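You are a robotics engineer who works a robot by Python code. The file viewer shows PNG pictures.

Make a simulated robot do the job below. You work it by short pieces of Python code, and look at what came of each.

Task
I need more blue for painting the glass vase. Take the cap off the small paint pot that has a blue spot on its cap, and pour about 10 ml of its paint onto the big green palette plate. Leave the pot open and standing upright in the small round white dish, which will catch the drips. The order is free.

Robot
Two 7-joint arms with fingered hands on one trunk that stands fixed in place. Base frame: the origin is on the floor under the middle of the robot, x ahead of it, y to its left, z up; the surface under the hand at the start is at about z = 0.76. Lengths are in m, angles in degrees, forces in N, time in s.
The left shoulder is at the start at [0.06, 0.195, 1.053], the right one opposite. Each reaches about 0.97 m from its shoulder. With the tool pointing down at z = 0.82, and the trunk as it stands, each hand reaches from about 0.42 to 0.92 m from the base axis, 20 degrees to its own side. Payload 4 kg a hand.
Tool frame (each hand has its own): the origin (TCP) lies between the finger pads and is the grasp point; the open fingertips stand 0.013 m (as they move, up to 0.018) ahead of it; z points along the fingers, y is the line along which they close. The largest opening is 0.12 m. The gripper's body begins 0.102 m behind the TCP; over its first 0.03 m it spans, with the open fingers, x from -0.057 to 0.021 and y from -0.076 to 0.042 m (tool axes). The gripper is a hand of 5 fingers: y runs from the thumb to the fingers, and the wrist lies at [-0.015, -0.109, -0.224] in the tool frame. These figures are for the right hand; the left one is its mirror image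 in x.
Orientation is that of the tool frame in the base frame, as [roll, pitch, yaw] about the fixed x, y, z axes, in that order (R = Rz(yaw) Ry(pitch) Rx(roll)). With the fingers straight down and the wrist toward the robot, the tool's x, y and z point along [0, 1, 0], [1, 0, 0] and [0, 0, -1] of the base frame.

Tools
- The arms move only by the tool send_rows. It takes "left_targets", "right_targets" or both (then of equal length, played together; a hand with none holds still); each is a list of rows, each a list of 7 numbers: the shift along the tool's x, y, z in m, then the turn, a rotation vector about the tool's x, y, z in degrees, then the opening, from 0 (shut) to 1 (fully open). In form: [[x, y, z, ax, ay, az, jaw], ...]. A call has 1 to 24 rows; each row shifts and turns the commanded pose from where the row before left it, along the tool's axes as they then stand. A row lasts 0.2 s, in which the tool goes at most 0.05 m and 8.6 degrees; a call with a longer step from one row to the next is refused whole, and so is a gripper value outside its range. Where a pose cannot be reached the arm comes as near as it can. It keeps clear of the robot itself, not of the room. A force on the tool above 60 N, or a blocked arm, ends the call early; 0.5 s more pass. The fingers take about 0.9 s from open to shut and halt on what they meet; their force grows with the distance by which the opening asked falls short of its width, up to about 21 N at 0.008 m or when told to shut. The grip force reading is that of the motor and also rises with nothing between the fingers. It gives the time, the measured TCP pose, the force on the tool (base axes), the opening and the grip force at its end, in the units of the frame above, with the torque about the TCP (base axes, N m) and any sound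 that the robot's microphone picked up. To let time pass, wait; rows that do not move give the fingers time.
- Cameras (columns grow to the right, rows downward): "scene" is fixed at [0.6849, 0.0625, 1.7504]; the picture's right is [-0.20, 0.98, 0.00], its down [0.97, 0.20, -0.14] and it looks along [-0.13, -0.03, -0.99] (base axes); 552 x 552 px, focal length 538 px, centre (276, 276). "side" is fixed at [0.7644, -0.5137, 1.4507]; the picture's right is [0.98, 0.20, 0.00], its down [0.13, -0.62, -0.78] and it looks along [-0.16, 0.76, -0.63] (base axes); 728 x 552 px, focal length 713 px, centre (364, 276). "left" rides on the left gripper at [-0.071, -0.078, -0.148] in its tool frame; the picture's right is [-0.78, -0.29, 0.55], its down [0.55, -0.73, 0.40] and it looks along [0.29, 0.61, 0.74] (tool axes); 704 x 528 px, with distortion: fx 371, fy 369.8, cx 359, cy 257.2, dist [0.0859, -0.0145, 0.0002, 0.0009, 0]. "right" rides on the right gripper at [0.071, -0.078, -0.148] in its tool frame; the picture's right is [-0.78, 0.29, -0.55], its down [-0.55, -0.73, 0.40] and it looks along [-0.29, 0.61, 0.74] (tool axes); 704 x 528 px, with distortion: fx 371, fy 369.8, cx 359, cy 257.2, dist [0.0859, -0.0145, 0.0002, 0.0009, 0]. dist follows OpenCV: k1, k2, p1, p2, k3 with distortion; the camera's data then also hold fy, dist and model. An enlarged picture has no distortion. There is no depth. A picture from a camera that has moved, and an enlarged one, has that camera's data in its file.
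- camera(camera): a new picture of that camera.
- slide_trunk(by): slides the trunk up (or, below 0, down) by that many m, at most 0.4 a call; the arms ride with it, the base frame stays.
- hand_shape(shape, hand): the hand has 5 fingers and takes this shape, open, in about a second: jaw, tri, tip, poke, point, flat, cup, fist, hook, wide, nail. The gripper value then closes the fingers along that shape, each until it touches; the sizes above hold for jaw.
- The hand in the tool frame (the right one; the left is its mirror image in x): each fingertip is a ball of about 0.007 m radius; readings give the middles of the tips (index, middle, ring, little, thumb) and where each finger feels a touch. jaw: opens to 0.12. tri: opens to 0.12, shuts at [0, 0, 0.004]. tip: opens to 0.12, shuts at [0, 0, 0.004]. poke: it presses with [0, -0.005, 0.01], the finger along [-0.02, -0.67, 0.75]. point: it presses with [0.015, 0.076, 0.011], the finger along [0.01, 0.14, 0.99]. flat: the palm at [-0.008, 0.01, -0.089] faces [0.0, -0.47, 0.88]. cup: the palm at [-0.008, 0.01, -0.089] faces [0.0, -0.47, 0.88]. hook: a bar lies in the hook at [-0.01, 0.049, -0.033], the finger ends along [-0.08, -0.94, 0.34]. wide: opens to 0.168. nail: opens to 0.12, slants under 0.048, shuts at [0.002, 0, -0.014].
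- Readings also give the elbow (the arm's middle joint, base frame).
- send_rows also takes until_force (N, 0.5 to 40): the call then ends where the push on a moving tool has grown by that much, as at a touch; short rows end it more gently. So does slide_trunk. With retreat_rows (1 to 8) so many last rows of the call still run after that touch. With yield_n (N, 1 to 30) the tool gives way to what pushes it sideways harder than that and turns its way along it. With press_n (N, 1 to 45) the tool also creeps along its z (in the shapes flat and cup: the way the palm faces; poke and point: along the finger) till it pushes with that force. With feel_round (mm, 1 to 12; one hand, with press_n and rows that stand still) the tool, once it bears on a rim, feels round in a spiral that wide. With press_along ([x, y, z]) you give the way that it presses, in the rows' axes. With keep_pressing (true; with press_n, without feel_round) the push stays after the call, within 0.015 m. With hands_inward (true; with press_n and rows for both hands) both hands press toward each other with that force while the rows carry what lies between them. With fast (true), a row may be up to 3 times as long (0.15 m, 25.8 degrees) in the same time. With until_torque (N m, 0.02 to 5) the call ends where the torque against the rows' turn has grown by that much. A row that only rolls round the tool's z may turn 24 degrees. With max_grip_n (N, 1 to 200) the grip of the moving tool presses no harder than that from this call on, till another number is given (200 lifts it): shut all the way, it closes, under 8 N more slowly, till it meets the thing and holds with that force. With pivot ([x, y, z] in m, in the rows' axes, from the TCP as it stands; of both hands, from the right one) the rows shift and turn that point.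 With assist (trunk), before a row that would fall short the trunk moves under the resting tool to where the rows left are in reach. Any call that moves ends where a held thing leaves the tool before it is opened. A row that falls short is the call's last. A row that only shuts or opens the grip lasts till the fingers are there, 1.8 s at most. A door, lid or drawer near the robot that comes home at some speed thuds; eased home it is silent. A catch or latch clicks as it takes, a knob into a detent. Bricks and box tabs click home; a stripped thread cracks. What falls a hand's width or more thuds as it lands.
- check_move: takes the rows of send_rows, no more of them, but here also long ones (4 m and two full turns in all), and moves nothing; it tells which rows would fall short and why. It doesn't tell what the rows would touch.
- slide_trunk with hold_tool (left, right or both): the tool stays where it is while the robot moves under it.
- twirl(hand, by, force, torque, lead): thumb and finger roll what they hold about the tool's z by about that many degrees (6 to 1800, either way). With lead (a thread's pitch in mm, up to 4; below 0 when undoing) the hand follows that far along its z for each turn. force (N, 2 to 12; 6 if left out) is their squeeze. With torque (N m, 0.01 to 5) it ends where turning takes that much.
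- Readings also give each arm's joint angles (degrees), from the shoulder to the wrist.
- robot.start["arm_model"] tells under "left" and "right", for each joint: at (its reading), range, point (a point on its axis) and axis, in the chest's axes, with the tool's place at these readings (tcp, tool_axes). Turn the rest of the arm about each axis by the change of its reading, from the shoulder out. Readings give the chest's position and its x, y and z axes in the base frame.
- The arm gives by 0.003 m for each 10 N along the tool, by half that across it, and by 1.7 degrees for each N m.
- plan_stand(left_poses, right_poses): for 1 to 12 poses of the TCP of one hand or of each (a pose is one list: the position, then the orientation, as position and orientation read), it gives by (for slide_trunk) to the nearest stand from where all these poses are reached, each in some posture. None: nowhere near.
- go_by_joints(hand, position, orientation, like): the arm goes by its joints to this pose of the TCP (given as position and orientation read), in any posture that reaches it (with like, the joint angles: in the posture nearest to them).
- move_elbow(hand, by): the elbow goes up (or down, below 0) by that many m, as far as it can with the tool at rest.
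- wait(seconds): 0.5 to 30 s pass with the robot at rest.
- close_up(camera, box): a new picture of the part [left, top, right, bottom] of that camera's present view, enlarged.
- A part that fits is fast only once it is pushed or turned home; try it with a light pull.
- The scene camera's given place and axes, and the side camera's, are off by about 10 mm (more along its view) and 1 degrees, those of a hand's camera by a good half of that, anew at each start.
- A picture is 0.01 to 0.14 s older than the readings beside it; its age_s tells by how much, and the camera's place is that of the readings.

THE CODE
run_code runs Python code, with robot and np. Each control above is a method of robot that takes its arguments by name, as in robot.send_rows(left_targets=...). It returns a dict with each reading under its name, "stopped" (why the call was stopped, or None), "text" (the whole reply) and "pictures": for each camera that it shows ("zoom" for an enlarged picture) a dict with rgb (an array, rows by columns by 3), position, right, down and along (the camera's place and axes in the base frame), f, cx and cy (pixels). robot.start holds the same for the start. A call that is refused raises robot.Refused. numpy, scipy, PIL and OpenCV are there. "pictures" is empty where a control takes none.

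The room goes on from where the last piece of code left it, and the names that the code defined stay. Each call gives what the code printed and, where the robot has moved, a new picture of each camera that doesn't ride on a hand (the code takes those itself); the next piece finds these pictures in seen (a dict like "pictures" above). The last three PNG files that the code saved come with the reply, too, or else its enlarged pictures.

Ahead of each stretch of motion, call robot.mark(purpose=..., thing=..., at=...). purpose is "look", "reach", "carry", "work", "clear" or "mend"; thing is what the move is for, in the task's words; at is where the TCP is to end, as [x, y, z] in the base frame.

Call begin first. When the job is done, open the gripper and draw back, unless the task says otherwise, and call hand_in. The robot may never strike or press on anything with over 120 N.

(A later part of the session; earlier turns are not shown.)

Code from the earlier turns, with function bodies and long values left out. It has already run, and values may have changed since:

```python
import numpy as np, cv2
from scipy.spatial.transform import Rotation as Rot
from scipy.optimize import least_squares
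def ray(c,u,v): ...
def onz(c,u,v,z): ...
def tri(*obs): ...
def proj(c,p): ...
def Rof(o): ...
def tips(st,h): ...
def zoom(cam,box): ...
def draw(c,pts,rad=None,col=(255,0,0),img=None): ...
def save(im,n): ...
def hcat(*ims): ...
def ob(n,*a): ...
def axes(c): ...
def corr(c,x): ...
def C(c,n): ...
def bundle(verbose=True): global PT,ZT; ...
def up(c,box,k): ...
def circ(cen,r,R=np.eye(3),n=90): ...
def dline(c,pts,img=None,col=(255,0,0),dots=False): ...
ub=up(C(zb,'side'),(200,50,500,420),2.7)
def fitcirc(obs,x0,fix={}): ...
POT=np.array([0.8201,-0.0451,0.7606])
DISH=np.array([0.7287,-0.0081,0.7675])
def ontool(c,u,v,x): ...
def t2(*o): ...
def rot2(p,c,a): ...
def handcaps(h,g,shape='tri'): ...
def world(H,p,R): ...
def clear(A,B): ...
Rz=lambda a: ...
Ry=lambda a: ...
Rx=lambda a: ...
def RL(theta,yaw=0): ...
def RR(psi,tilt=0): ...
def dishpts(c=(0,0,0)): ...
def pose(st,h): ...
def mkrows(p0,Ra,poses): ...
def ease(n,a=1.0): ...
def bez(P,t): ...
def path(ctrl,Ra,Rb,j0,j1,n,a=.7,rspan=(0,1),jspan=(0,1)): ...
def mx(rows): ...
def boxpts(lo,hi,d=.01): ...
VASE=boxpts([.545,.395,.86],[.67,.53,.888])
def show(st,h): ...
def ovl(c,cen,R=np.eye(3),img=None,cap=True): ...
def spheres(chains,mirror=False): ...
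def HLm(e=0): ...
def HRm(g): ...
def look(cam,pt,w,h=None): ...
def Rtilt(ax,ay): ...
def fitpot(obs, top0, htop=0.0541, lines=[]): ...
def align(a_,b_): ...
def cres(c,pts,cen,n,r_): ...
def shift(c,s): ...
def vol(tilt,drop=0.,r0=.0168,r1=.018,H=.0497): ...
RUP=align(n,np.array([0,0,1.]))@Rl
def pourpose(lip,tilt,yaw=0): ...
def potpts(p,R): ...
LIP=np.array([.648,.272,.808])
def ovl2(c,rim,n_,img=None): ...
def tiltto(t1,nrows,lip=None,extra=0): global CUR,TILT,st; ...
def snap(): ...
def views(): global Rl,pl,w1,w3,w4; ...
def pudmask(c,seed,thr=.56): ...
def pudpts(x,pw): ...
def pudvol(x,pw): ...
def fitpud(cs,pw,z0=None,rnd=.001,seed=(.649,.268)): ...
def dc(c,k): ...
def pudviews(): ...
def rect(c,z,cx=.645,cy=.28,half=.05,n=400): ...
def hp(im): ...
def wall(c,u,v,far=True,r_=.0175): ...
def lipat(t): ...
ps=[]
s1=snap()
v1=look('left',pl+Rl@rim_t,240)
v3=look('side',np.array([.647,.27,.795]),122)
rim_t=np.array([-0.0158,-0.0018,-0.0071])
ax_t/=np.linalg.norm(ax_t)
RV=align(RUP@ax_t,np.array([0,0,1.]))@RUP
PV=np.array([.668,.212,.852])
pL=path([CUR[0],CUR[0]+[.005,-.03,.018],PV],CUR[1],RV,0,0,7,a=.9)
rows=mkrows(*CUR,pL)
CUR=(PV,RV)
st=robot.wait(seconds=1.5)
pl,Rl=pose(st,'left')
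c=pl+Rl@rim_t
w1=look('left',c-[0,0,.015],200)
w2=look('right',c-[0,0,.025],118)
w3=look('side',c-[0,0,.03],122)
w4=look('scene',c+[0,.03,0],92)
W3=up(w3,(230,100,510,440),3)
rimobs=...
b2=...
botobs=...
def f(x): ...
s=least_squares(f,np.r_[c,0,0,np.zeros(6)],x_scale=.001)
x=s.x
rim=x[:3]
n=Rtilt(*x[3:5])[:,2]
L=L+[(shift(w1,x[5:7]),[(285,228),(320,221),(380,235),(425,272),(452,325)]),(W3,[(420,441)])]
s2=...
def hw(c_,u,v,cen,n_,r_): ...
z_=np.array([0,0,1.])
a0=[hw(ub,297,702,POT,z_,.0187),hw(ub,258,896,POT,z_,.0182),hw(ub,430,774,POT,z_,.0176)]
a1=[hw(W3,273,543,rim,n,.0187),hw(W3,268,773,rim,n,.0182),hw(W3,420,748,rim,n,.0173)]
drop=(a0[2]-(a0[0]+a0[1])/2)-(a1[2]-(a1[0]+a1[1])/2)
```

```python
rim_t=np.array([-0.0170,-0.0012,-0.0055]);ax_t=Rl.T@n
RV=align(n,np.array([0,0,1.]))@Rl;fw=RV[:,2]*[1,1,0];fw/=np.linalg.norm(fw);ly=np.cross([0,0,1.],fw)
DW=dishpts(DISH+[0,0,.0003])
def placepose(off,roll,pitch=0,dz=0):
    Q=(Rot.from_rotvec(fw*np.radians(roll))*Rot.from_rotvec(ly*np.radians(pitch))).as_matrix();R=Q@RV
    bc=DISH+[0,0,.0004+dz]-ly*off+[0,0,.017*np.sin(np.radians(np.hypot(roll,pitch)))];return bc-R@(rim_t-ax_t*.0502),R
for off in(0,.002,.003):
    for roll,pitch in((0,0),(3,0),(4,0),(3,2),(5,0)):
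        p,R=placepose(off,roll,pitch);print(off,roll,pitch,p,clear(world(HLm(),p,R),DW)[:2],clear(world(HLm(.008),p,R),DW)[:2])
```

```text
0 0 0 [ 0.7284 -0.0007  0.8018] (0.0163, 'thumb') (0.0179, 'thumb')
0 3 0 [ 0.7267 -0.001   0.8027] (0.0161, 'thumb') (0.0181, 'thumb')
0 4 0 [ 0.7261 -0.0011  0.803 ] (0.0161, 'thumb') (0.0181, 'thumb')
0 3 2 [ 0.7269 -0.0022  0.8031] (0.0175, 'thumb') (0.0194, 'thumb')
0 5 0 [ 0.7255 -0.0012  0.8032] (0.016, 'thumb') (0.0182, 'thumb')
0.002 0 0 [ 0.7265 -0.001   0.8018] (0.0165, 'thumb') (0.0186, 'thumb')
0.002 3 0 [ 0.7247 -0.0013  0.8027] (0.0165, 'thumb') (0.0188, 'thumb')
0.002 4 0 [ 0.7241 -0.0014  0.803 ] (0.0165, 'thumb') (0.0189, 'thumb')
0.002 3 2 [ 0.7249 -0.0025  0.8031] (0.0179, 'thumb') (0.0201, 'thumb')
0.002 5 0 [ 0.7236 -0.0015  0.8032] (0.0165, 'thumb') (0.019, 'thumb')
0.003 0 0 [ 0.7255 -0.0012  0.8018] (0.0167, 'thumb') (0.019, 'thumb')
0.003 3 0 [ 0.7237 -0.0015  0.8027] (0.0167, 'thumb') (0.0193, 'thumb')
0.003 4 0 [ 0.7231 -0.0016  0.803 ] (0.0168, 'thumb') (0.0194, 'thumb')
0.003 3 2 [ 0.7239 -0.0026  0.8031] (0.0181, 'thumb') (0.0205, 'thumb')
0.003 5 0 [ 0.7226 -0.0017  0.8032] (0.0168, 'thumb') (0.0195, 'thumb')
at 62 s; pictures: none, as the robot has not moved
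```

```python
t_=np.linspace(0,2*np.pi,120,endpoint=False);DW=dishpts(DISH+[0,0,.0003]);print(DW[0].shape,DW[0][:,2].max())
for off in(0,.002,.003):
    for roll,pitch in((0,0),(3,0),(4,0),(3,2),(5,0)):
        p,R=placepose(off,roll,pitch);print(off,roll,pitch,p,clear(world(HLm(),p,R),DW)[:2],clear(world(HLm(.008),p,R),DW)[:2],(R@[.009,.043,-.009])[2].round(4))
```

```text
(360, 3) 0.7899999999999999
0 0 0 [ 0.7284 -0.0007  0.8018] (-0.0024, 'middle') (-0.0044, 'middle') -0.0011
0 3 0 [ 0.7267 -0.001   0.8027] (0.0005, 'middle') (-0.0013, 'middle') 0.0011
0 4 0 [ 0.7261 -0.0011  0.803 ] (0.0015, 'middle') (-0.0003, 'middle') 0.0018
0 3 2 [ 0.7269 -0.0022  0.8031] (0.0014, 'middle') (-0.0006, 'middle') 0.0016
0 5 0 [ 0.7255 -0.0012  0.8032] (0.0025, 'middle') (0.0007, 'middle') 0.0026
0.002 0 0 [ 0.7265 -0.001   0.8018] (-0.002, 'middle') (-0.0039, 'middle') -0.0011
0.002 3 0 [ 0.7247 -0.0013  0.8027] (0.0011, 'middle') (-0.0008, 'middle') 0.0011
0.002 4 0 [ 0.7241 -0.0014  0.803 ] (0.0021, 'middle') (0.0002, 'middle') 0.0018
0.002 3 2 [ 0.7249 -0.0025  0.8031] (0.002, 'middle') (-0.0001, 'middle') 0.0016
0.002 5 0 [ 0.7236 -0.0015  0.8032] (0.0031, 'middle') (0.0012, 'middle') 0.0026
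0.003 0 0 [ 0.7255 -0.0012  0.8018] (-0.0016, 'middle') (-0.0036, 'middle') -0.0011
0.003 3 0 [ 0.7237 -0.0015  0.8027] (0.0015, 'middle') (-0.0005, 'middle') 0.0011
0.003 4 0 [ 0.7231 -0.0016  0.803 ] (0.0025, 'middle') (0.0006, 'middle') 0.0018
0.003 3 2 [ 0.7239 -0.0026  0.8031] (0.0023, 'middle') (0.0004, 'middle') 0.0016
0.003 5 0 [ 0.7226 -0.0017  0.8032] (0.0035, 'middle') (0.0015, 'thumb') 0.0026
at 62 s; pictures: none, as the robot has not moved
```

```python
PD,RD=placepose(.001,4.5);PH=PD+[0,0,.014]
robot.mark(purpose='carry',thing='open blue paint pot, into the small round white dish',at=[float(x) for x in PD])
pL=path([pl,pl+[.025,-.09,.005],PH+[0,0,.065],PH],Rl,RD,0,0,13,a=.95)
rows=mkrows(pl,Rl,pL);print(mx(rows))
pp=lambda p,R:(potpts(p,R),np.zeros(80),['pot']*80)
print([(round(potpts(p,R)[:,2].min(),3),clear(pp(p,R),DW)[0],clear(world(HLm(),p,R),DW)[0]) for p,R,j in pL])
ck=robot.check_move(left_targets=rows)['text'].split('\n')[0];print(ck)
if ck.startswith('every'):
    st=robot.send_rows(left_targets=rows);show(st,'left')
    pl,Rl=pose(st,'left');print(pl-PH);rim=pl+Rl@rim_t;n=Rl@ax_t
    w1=look('left',rim-[0,0,.025],280);w2=look('right',rim-[0,0,.035],150);w3=look('side',rim-[0,0,.035],122);w4=look('scene',rim,92)
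    def od(c): return dline(c,circ(DISH,.024),ovl2(c,rim,n),col=(0,160,0),dots=True)
    save(hcat(od(w1),od(w4)),'a.png');save(od(w2),'b.png');save(od(w3),'c.png')
```

```text
(13, np.float64(0.0276), np.float64(0.53))
[(np.float64(0.818), 0.1588, 0.1768), (np.float64(0.819), 0.1474, 0.1663), (np.float64(0.821), 0.1306, 0.151), (np.float64(0.822), 0.1101, 0.1327), (np.float64(0.824), 0.0873, 0.1132), (np.float64(0.826), 0.0644, 0.0945), (np.float64(0.826), 0.0447, 0.075), (np.float64(0.825), 0.0344, 0.0594), (np.float64(0.821), 0.0292, 0.0487), (np.float64(0.812), 0.0222, 0.0403), (np.float64(0.798), 0.0196, 0.0299), (np.float64(0.787), 0.0176, 0.0199), (np.float64(0.782), 0.0151, 0.0154)]
every row is in reach
{'position': [0.726, 0.0004, 0.8185], 'orientation': [174.1, 47.8, 96.0], 'contact_force': [-0.1, -0.1, 0.2], 'wrist_torque': [0.01, 0.01, 0.02], 'finger_gap': 0.0274, 'gripper_force': 14.7, 'shape': 'tri', 'fingertips': [[-0.009, 0.0217, 0.0051], [0.0092, 0.02, 0.0047], [0.0241, -0.0054, -0.0787], [0.0375, -0.0069, -0.0838], [-0.0023, -0.0226, 0.0039]], 'touch': [[-0.0092, 0.0182, 0.0033], [0.0059, 0.0162, 0.01], None, None, [-0.0004, -0.0171, 0.0041]], 'joint angles': [0.4, 52.8, 10.1, 100.2, -16.3, -23.1, 36.3], 'elbow': [0.3633, 0.2518, 1.2239]} stopped None t 65.3
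[0.0012 0.0017 0.0014]
at 65 s; pictures: scene, side, a.png, b.png, c.png
```

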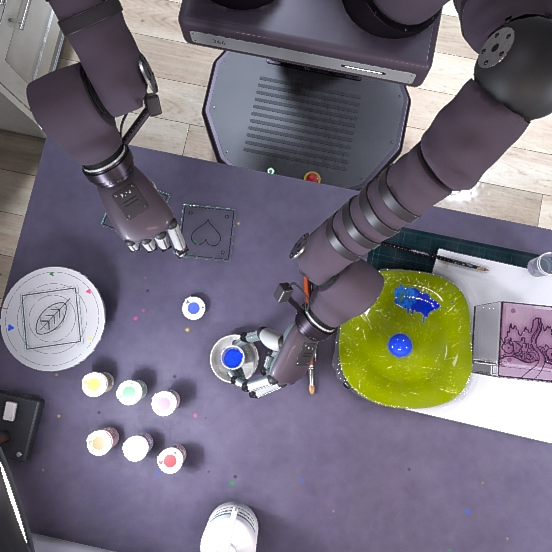

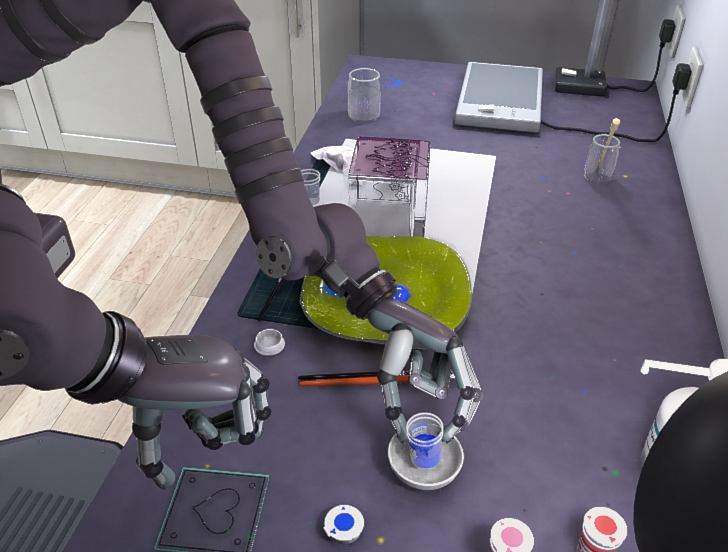

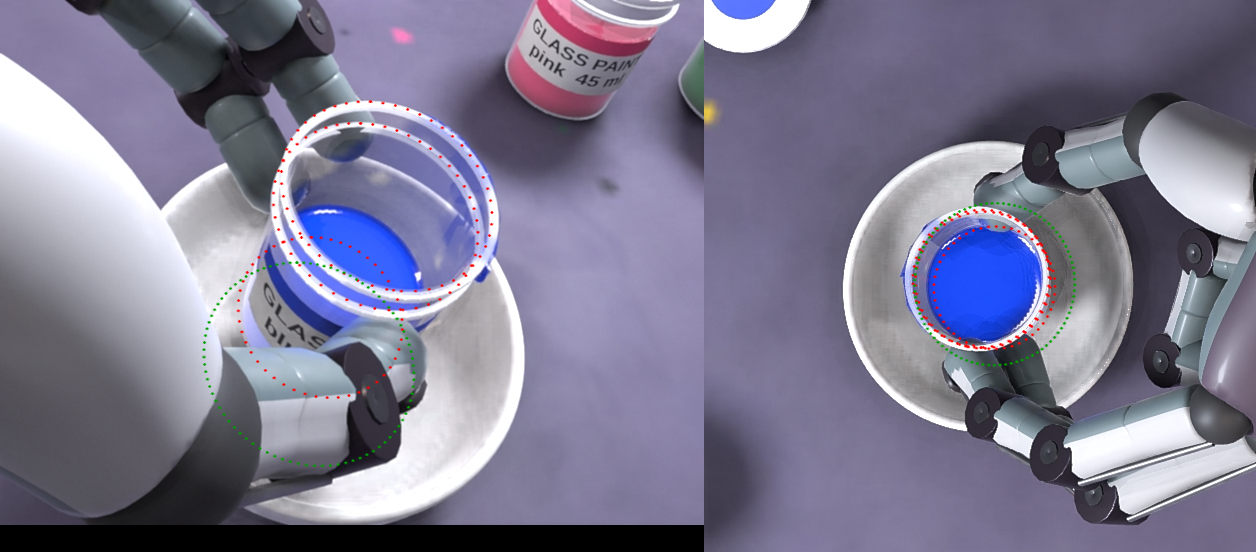

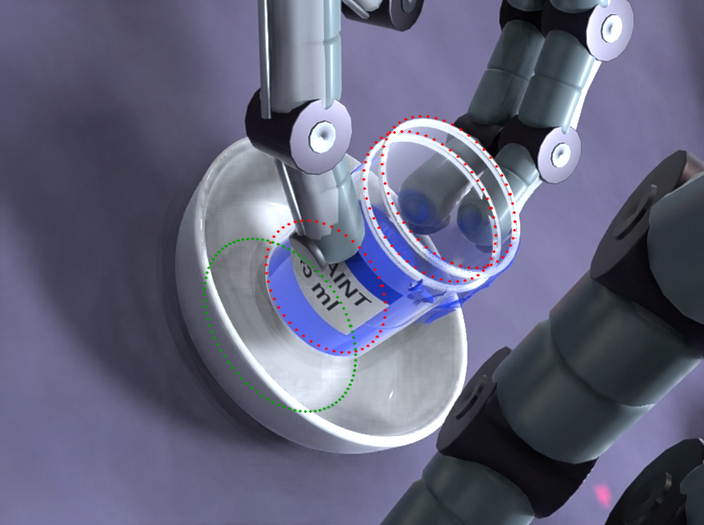

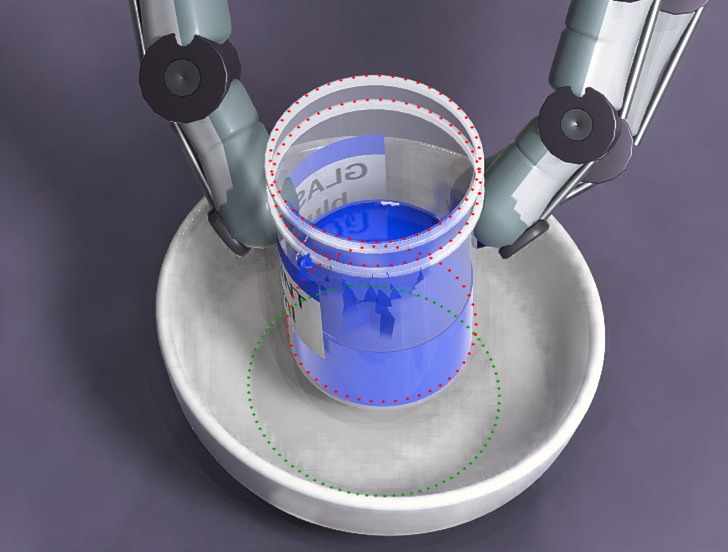

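```python
sd=np.array([.645,.277,.773]);pa=look('scene',sd,92);pb=look('side',sd,122)
ua_=up(pa,(176,176,376,376),3);ub_=up(pb,(244,176,484,376),3)
save(hcat(ua_['rgb'],ub_['rgb']),'a.png');print(ua_['f']/np.dot(sd-ua_['position'],ua_['along'])/1000,ub_['f']/np.dot(sd-ub_['position'],ub_['along'])/1000)
```

```text
10.065270044698263 12.24221834251949
at 65 s; pictures: a.png
```

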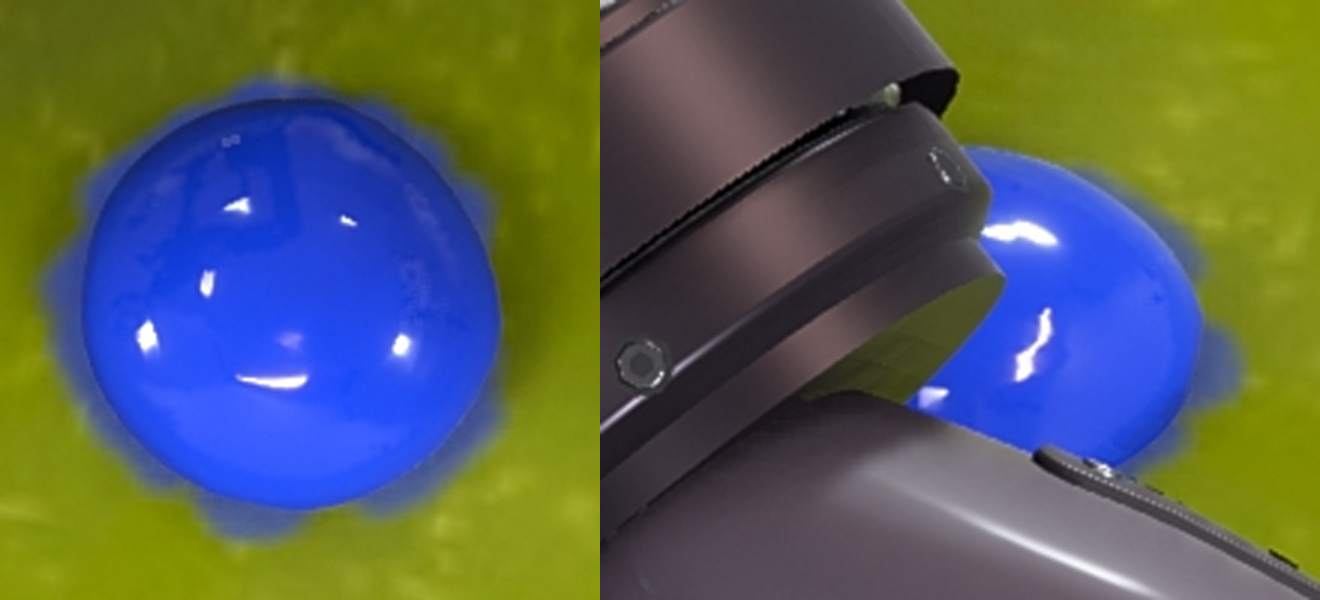

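```python
dn=Rl.T@np.array([0,0,-1.]);sdv=Rl.T@np.array([0,-.0005,0])
st=robot.send_rows(left_targets=[[*map(float,dn*s+sdv*(i==0)),0,0,0,0] for i,s in enumerate((.004,.004,.003,.002,.002,.0015,.0015))],until_force=2);show(st,'left')
pl,Rl=pose(st,'left');print(pl-PD);rim=pl+Rl@rim_t;n=Rl@ax_t
w1=look('left',rim-[0,0,.025],280);w2=look('right',rim-[0,0,.035],150);w3=look('side',rim-[0,0,.025],122);w4=look('scene',rim,92)
save(hcat(od(w1),od(w4)),'a.png');save(od(w2),'b.png');save(od(w3),'c.png')
```

```text
{'position': [0.7274, -0.0015, 0.8049], 'orientation': [174.1, 47.8, 96.0], 'contact_force': [-0.7, 0.9, 0.3], 'wrist_torque': [0.0, -0.02, -0.03], 'finger_gap': 0.0278, 'gripper_force': 15.2, 'shape': 'tri', 'fingertips': [[-0.009, 0.0217, 0.0051], [0.0092, 0.02, 0.0047], [0.0241, -0.0054, -0.0787], [0.0375, -0.0069, -0.0838], [-0.0023, -0.0226, 0.0039]], 'touch': [[-0.0093, 0.0177, 0.0037], [0.0061, 0.0169, 0.01], None, None, [-0.0019, -0.0178, 0.004]], 'joint angles': [0.9, 54.5, 10.1, 99.6, -16.7, -24.1, 35.8], 'elbow': [0.3664, 0.2535, 1.2183]} stopped stopped in row 7 (left hand): the force on the tool changed by as much as was asked; the commanded pose now lies on the row's line, as far along as the tool got t 67.2
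[ 0.0026 -0.0002  0.0018]
at 67 s; pictures: scene, side, a.png, b.png, c.png
```

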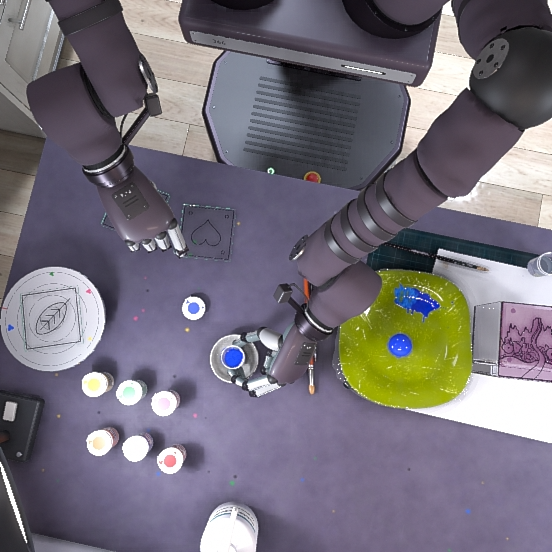

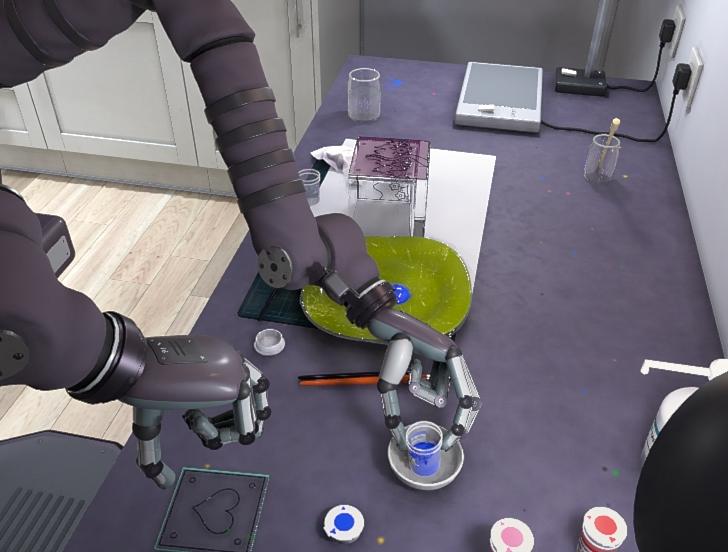

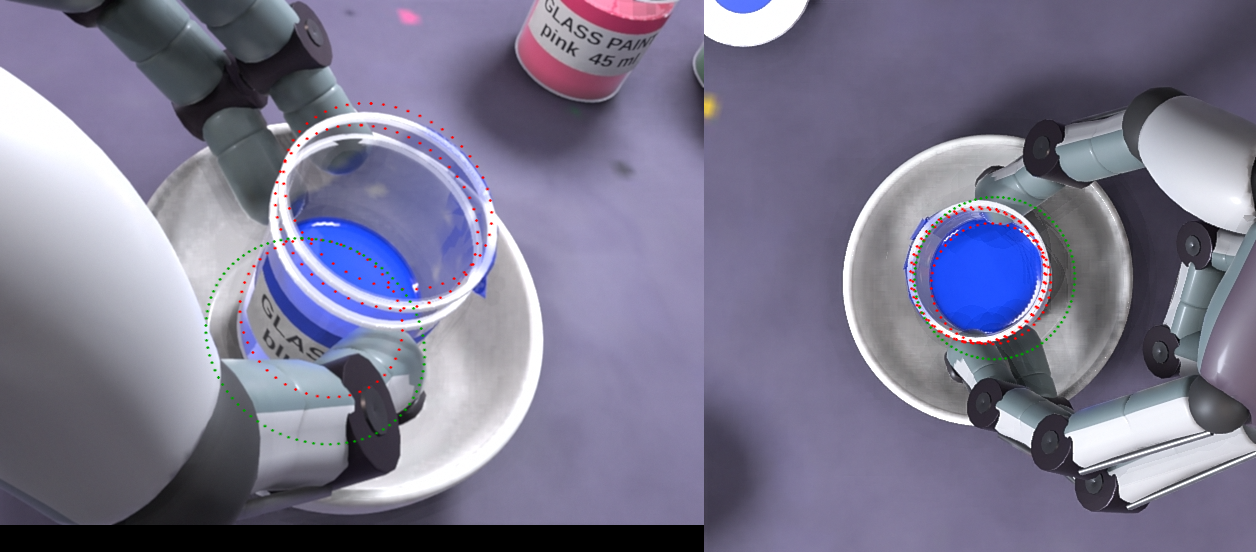

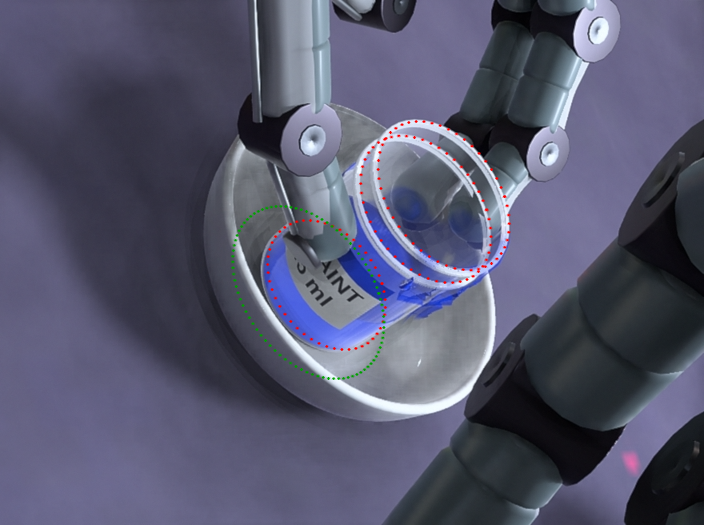

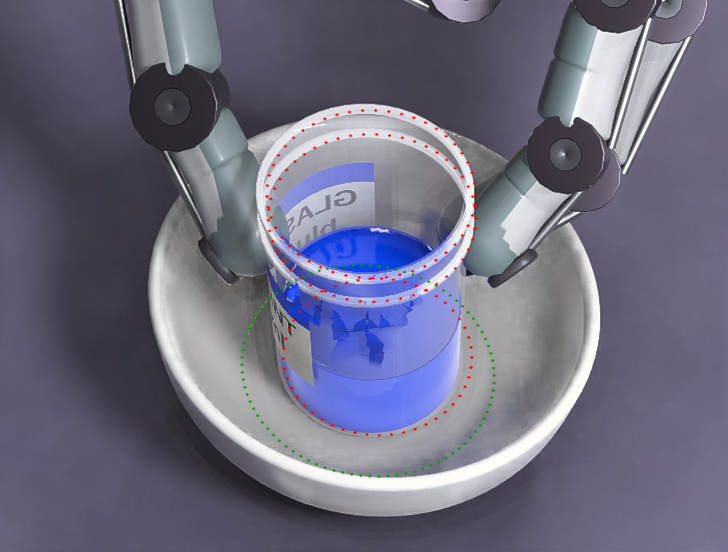

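```python
robot.mark(purpose='clear',thing='open blue paint pot in the white dish',at=[.66,.13,.96])
upl=Rl.T@np.array([0,0,1.])
st=robot.send_rows(left_targets=[[0,0,0,0,0,0,.29],[0,0,0,0,0,0,.345],[*map(float,upl*.002),0,0,0,.41]]);show(st,'left')
pl,Rl=pose(st,'left');rim=DISH+[0,0,.0502];n=np.array([0,1e-4,1.])
w1=look('left',rim-[0,0,.025],280);w2=look('right',rim-[0,0,.035],150);w3=look('side',rim-[0,0,.025],122);w4=look('scene',rim,92)
save(hcat(od(w1),od(w4)),'a.png');save(od(w2),'b.png');save(od(w3),'c.png')
```

```text
{'position': [0.7258, -0.0014, 0.8084], 'orientation': [174.1, 47.8, 96.0], 'contact_force': [-0.5, -0.6, -0.1], 'wrist_torque': [-0.01, -0.01, -0.01], 'finger_gap': 0.0489, 'gripper_force': 0.0, 'shape': 'tri', 'fingertips': [[-0.0097, 0.0316, 0.0052], [0.009, 0.0321, 0.0047], [0.0238, -0.0097, -0.066], [0.0363, -0.011, -0.0732], [-0.0008, -0.0323, 0.0044]], 'joint angles': [0.8, 54.2, 10.1, 99.8, -16.6, -24.1, 35.8], 'elbow': [0.3653, 0.2535, 1.2196]} stopped None t 68.9
at 69 s; pictures: scene, side, a.png, b.png, c.png
```

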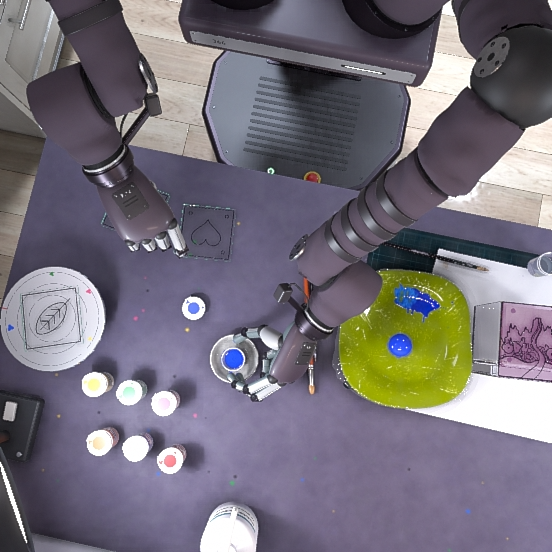

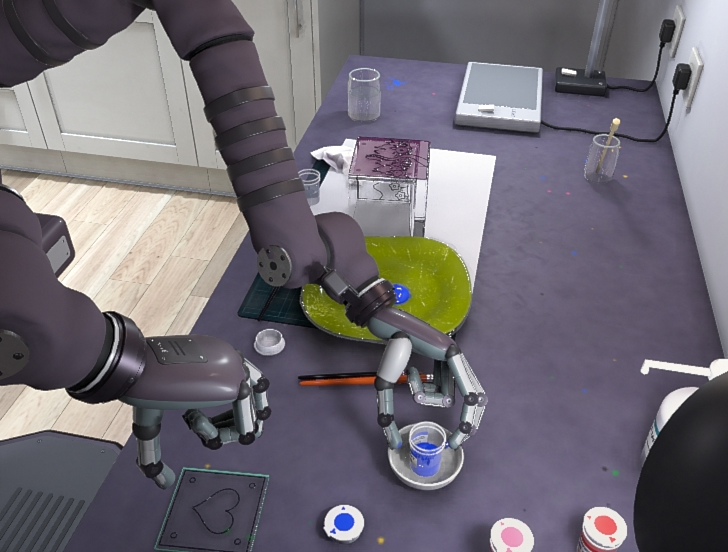

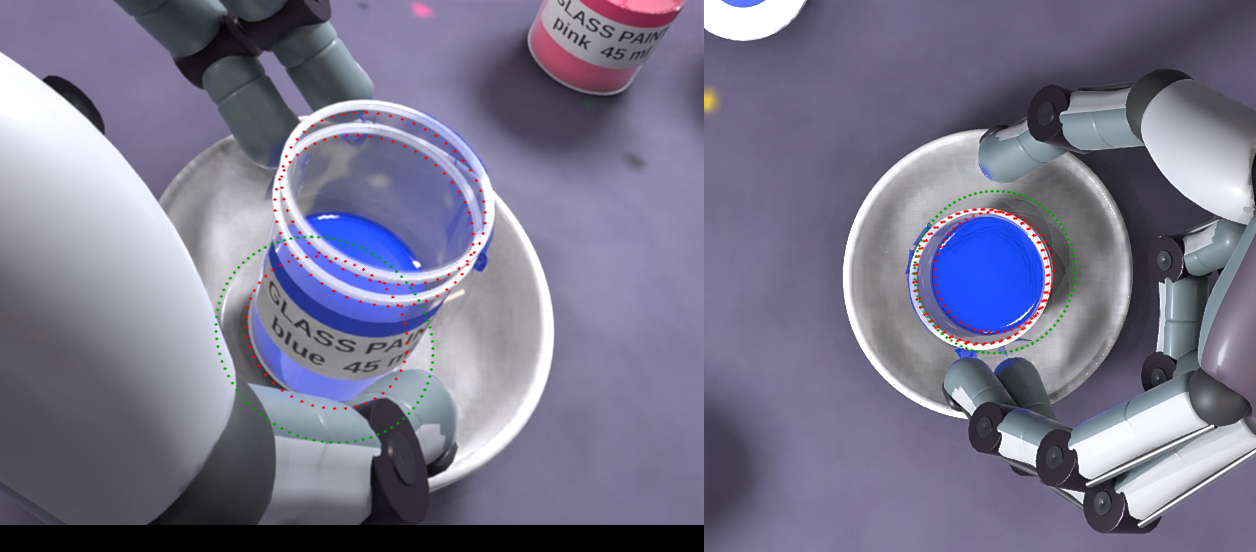

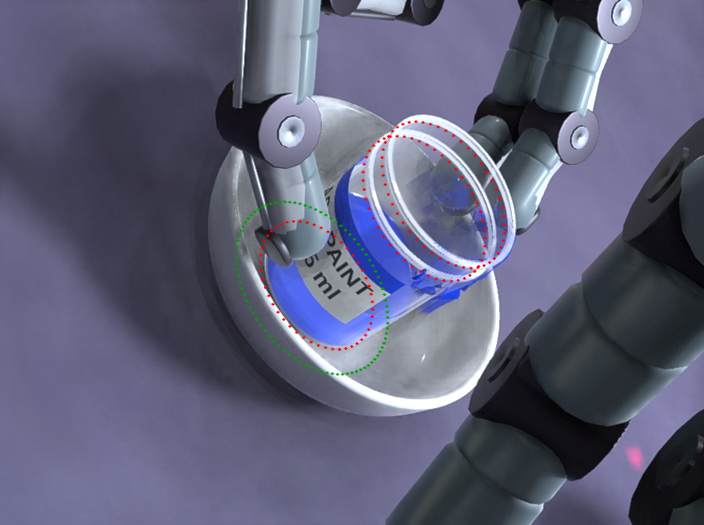

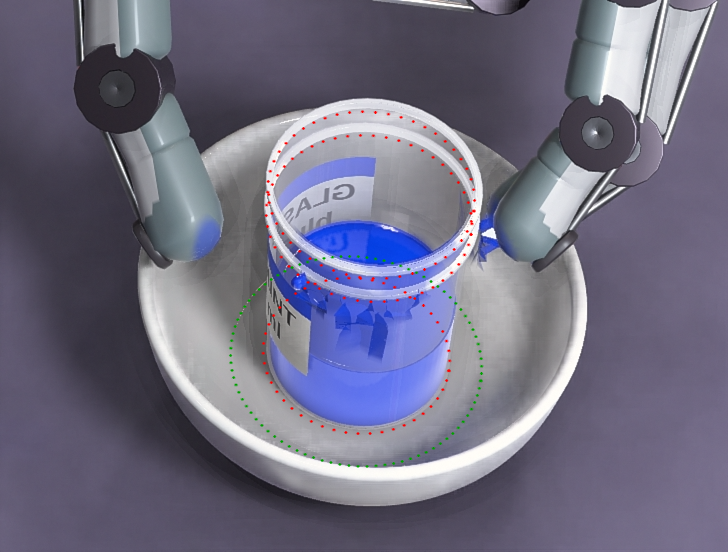

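```python
PE=np.array([.655,.125,.965]);RE=RL(58,8)
pL=path([pl,pl+[-.004,.035,.05],PE],Rl,RE,.41,.41,10,a=.9,rspan=(.25,1))
pL=[(p,R,.41+.59*float(np.clip((i-1)/6,0,1))) for i,(p,R,j) in enumerate(pL)]
potW=(np.vstack([circ(DISH+[.0015,0,h_],.02,n=40) for h_ in(.03,.04,.046,.053)]),np.zeros(160),['pot']*160)
print([(clear(world(HLm((j*.12-.03)/2),p,R),potW)[0],clear(world(HLm((j*.12-.03)/2),p,R),DW)[0]) for p,R,j in pL])
rows=mkrows(pl,Rl,pL);print(mx(rows));ck=robot.check_move(left_targets=rows)['text'].split('\n')[0];print(ck)
if ck.startswith('every'):
    st=robot.send_rows(left_targets=rows);show(st,'left');print(st['text'][-200:])
    w3=look('side',DISH+[0,0,.025],122);w4=look('scene',np.array([.74,-.04,.78]),190);w5=look('side',np.array([.645,.24,.77]),260)
    save(w3['rgb'],'a.png');save(w4['rgb'],'b.png');save(w5['rgb'],'c.png')
```

```text
[(0.0026, 0.0097), (0.0107, 0.0218), (0.0291, 0.0417), (0.0543, 0.0666), (0.0823, 0.0938), (0.1104, 0.1213), (0.1358, 0.1468), (0.1567, 0.1683), (0.1711, 0.1831), (0.1776, 0.1898)]
(10, np.float64(0.0307), np.float64(3.15))
every row is in reach
{'position': [0.6553, 0.1264, 0.9637], 'orientation': [179.9, 32.1, 97.7], 'contact_force': [-0.4, -0.7, 0.0], 'wrist_torque': [0.0, -0.03, 0.02], 'finger_gap': 0.1197, 'gripper_force': 0.1, 'shape': 'tri', 'fingertips': [[-0.0079, 0.0667, 0.0049], [0.008, 0.0665, 0.0056], [0.0238, -0.0097, -0.066], [0.0363, -0.011, -0.0732], [0.0, -0.0676, 0.0016]], 'joint angles': [0.1, 22.5, 7.2, 112.1, -19.5, 4.4, 35.6], 'elbow': [0.2312, 0.2975, 1.3437]} stopped None t 71.4
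urn about the tool's z of: [210.0, -160.0]
trunk travel left (down, up): [-0.475, 0.115]
chest position: [0.0028, -0.0001, 1.052]
chest axes: [[1.0, 0.0, -0.0019], [0.0, 1.0, 0.0], [0.0019, 0.0, 1.0]]
at 71 s; pictures: scene, side, a.png, b.png, c.png
```

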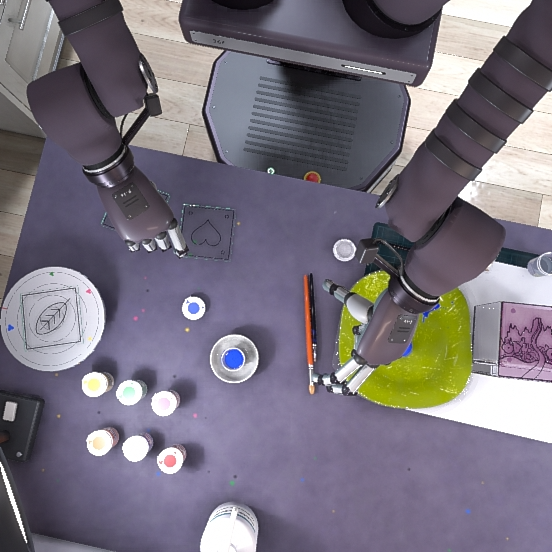

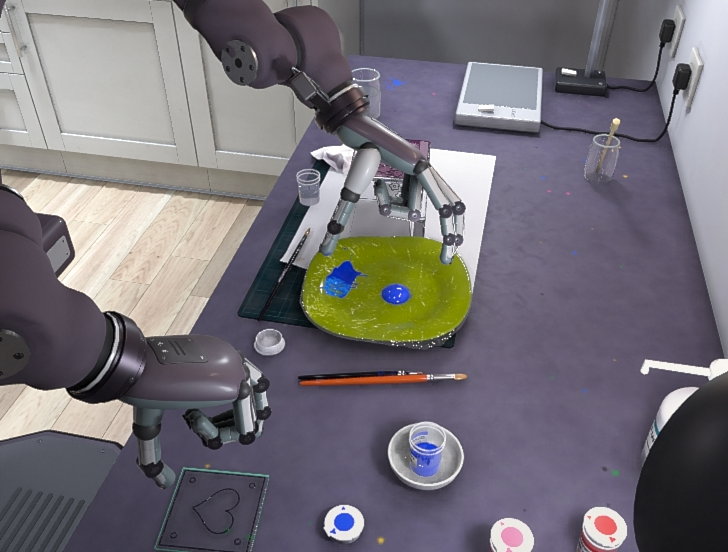

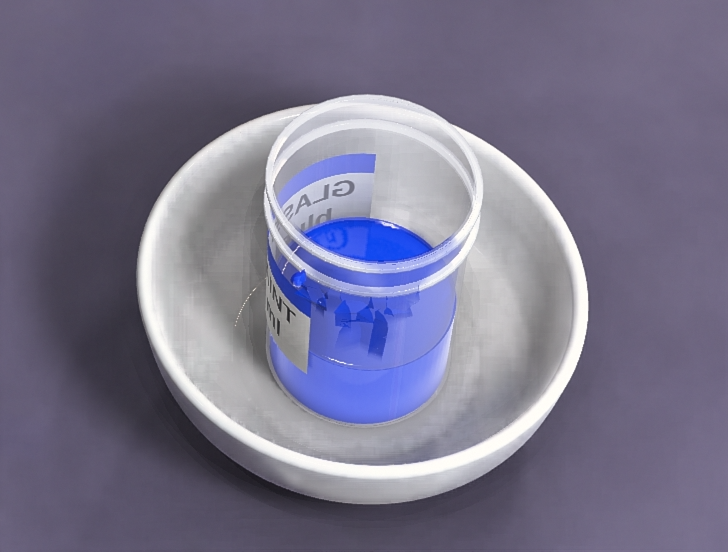

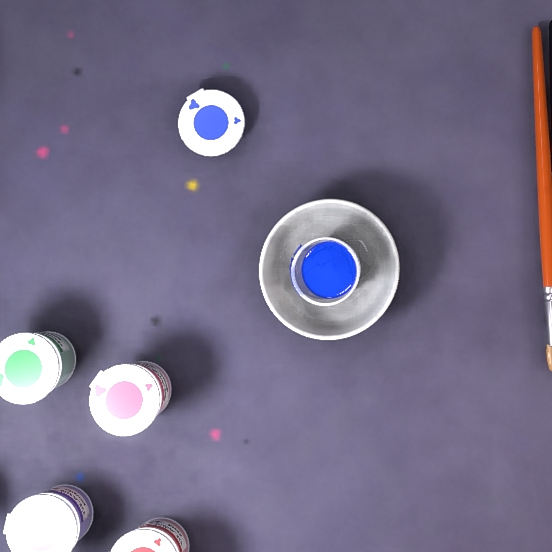

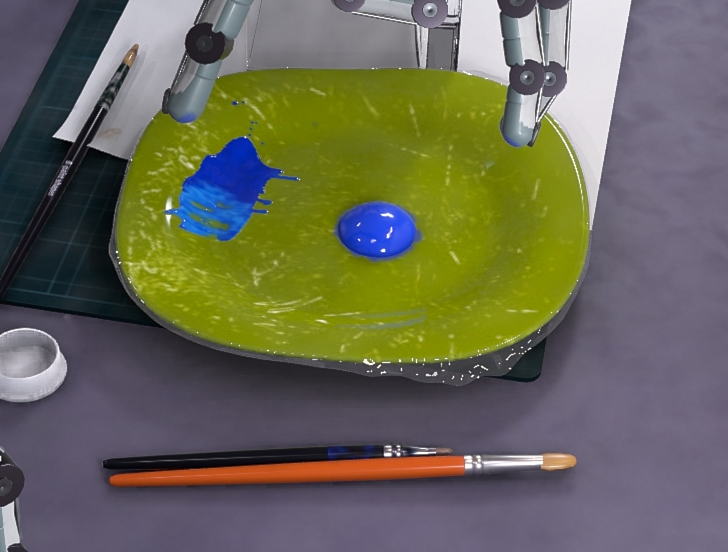

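Request:
hand_in()

```text
Handed in.
```

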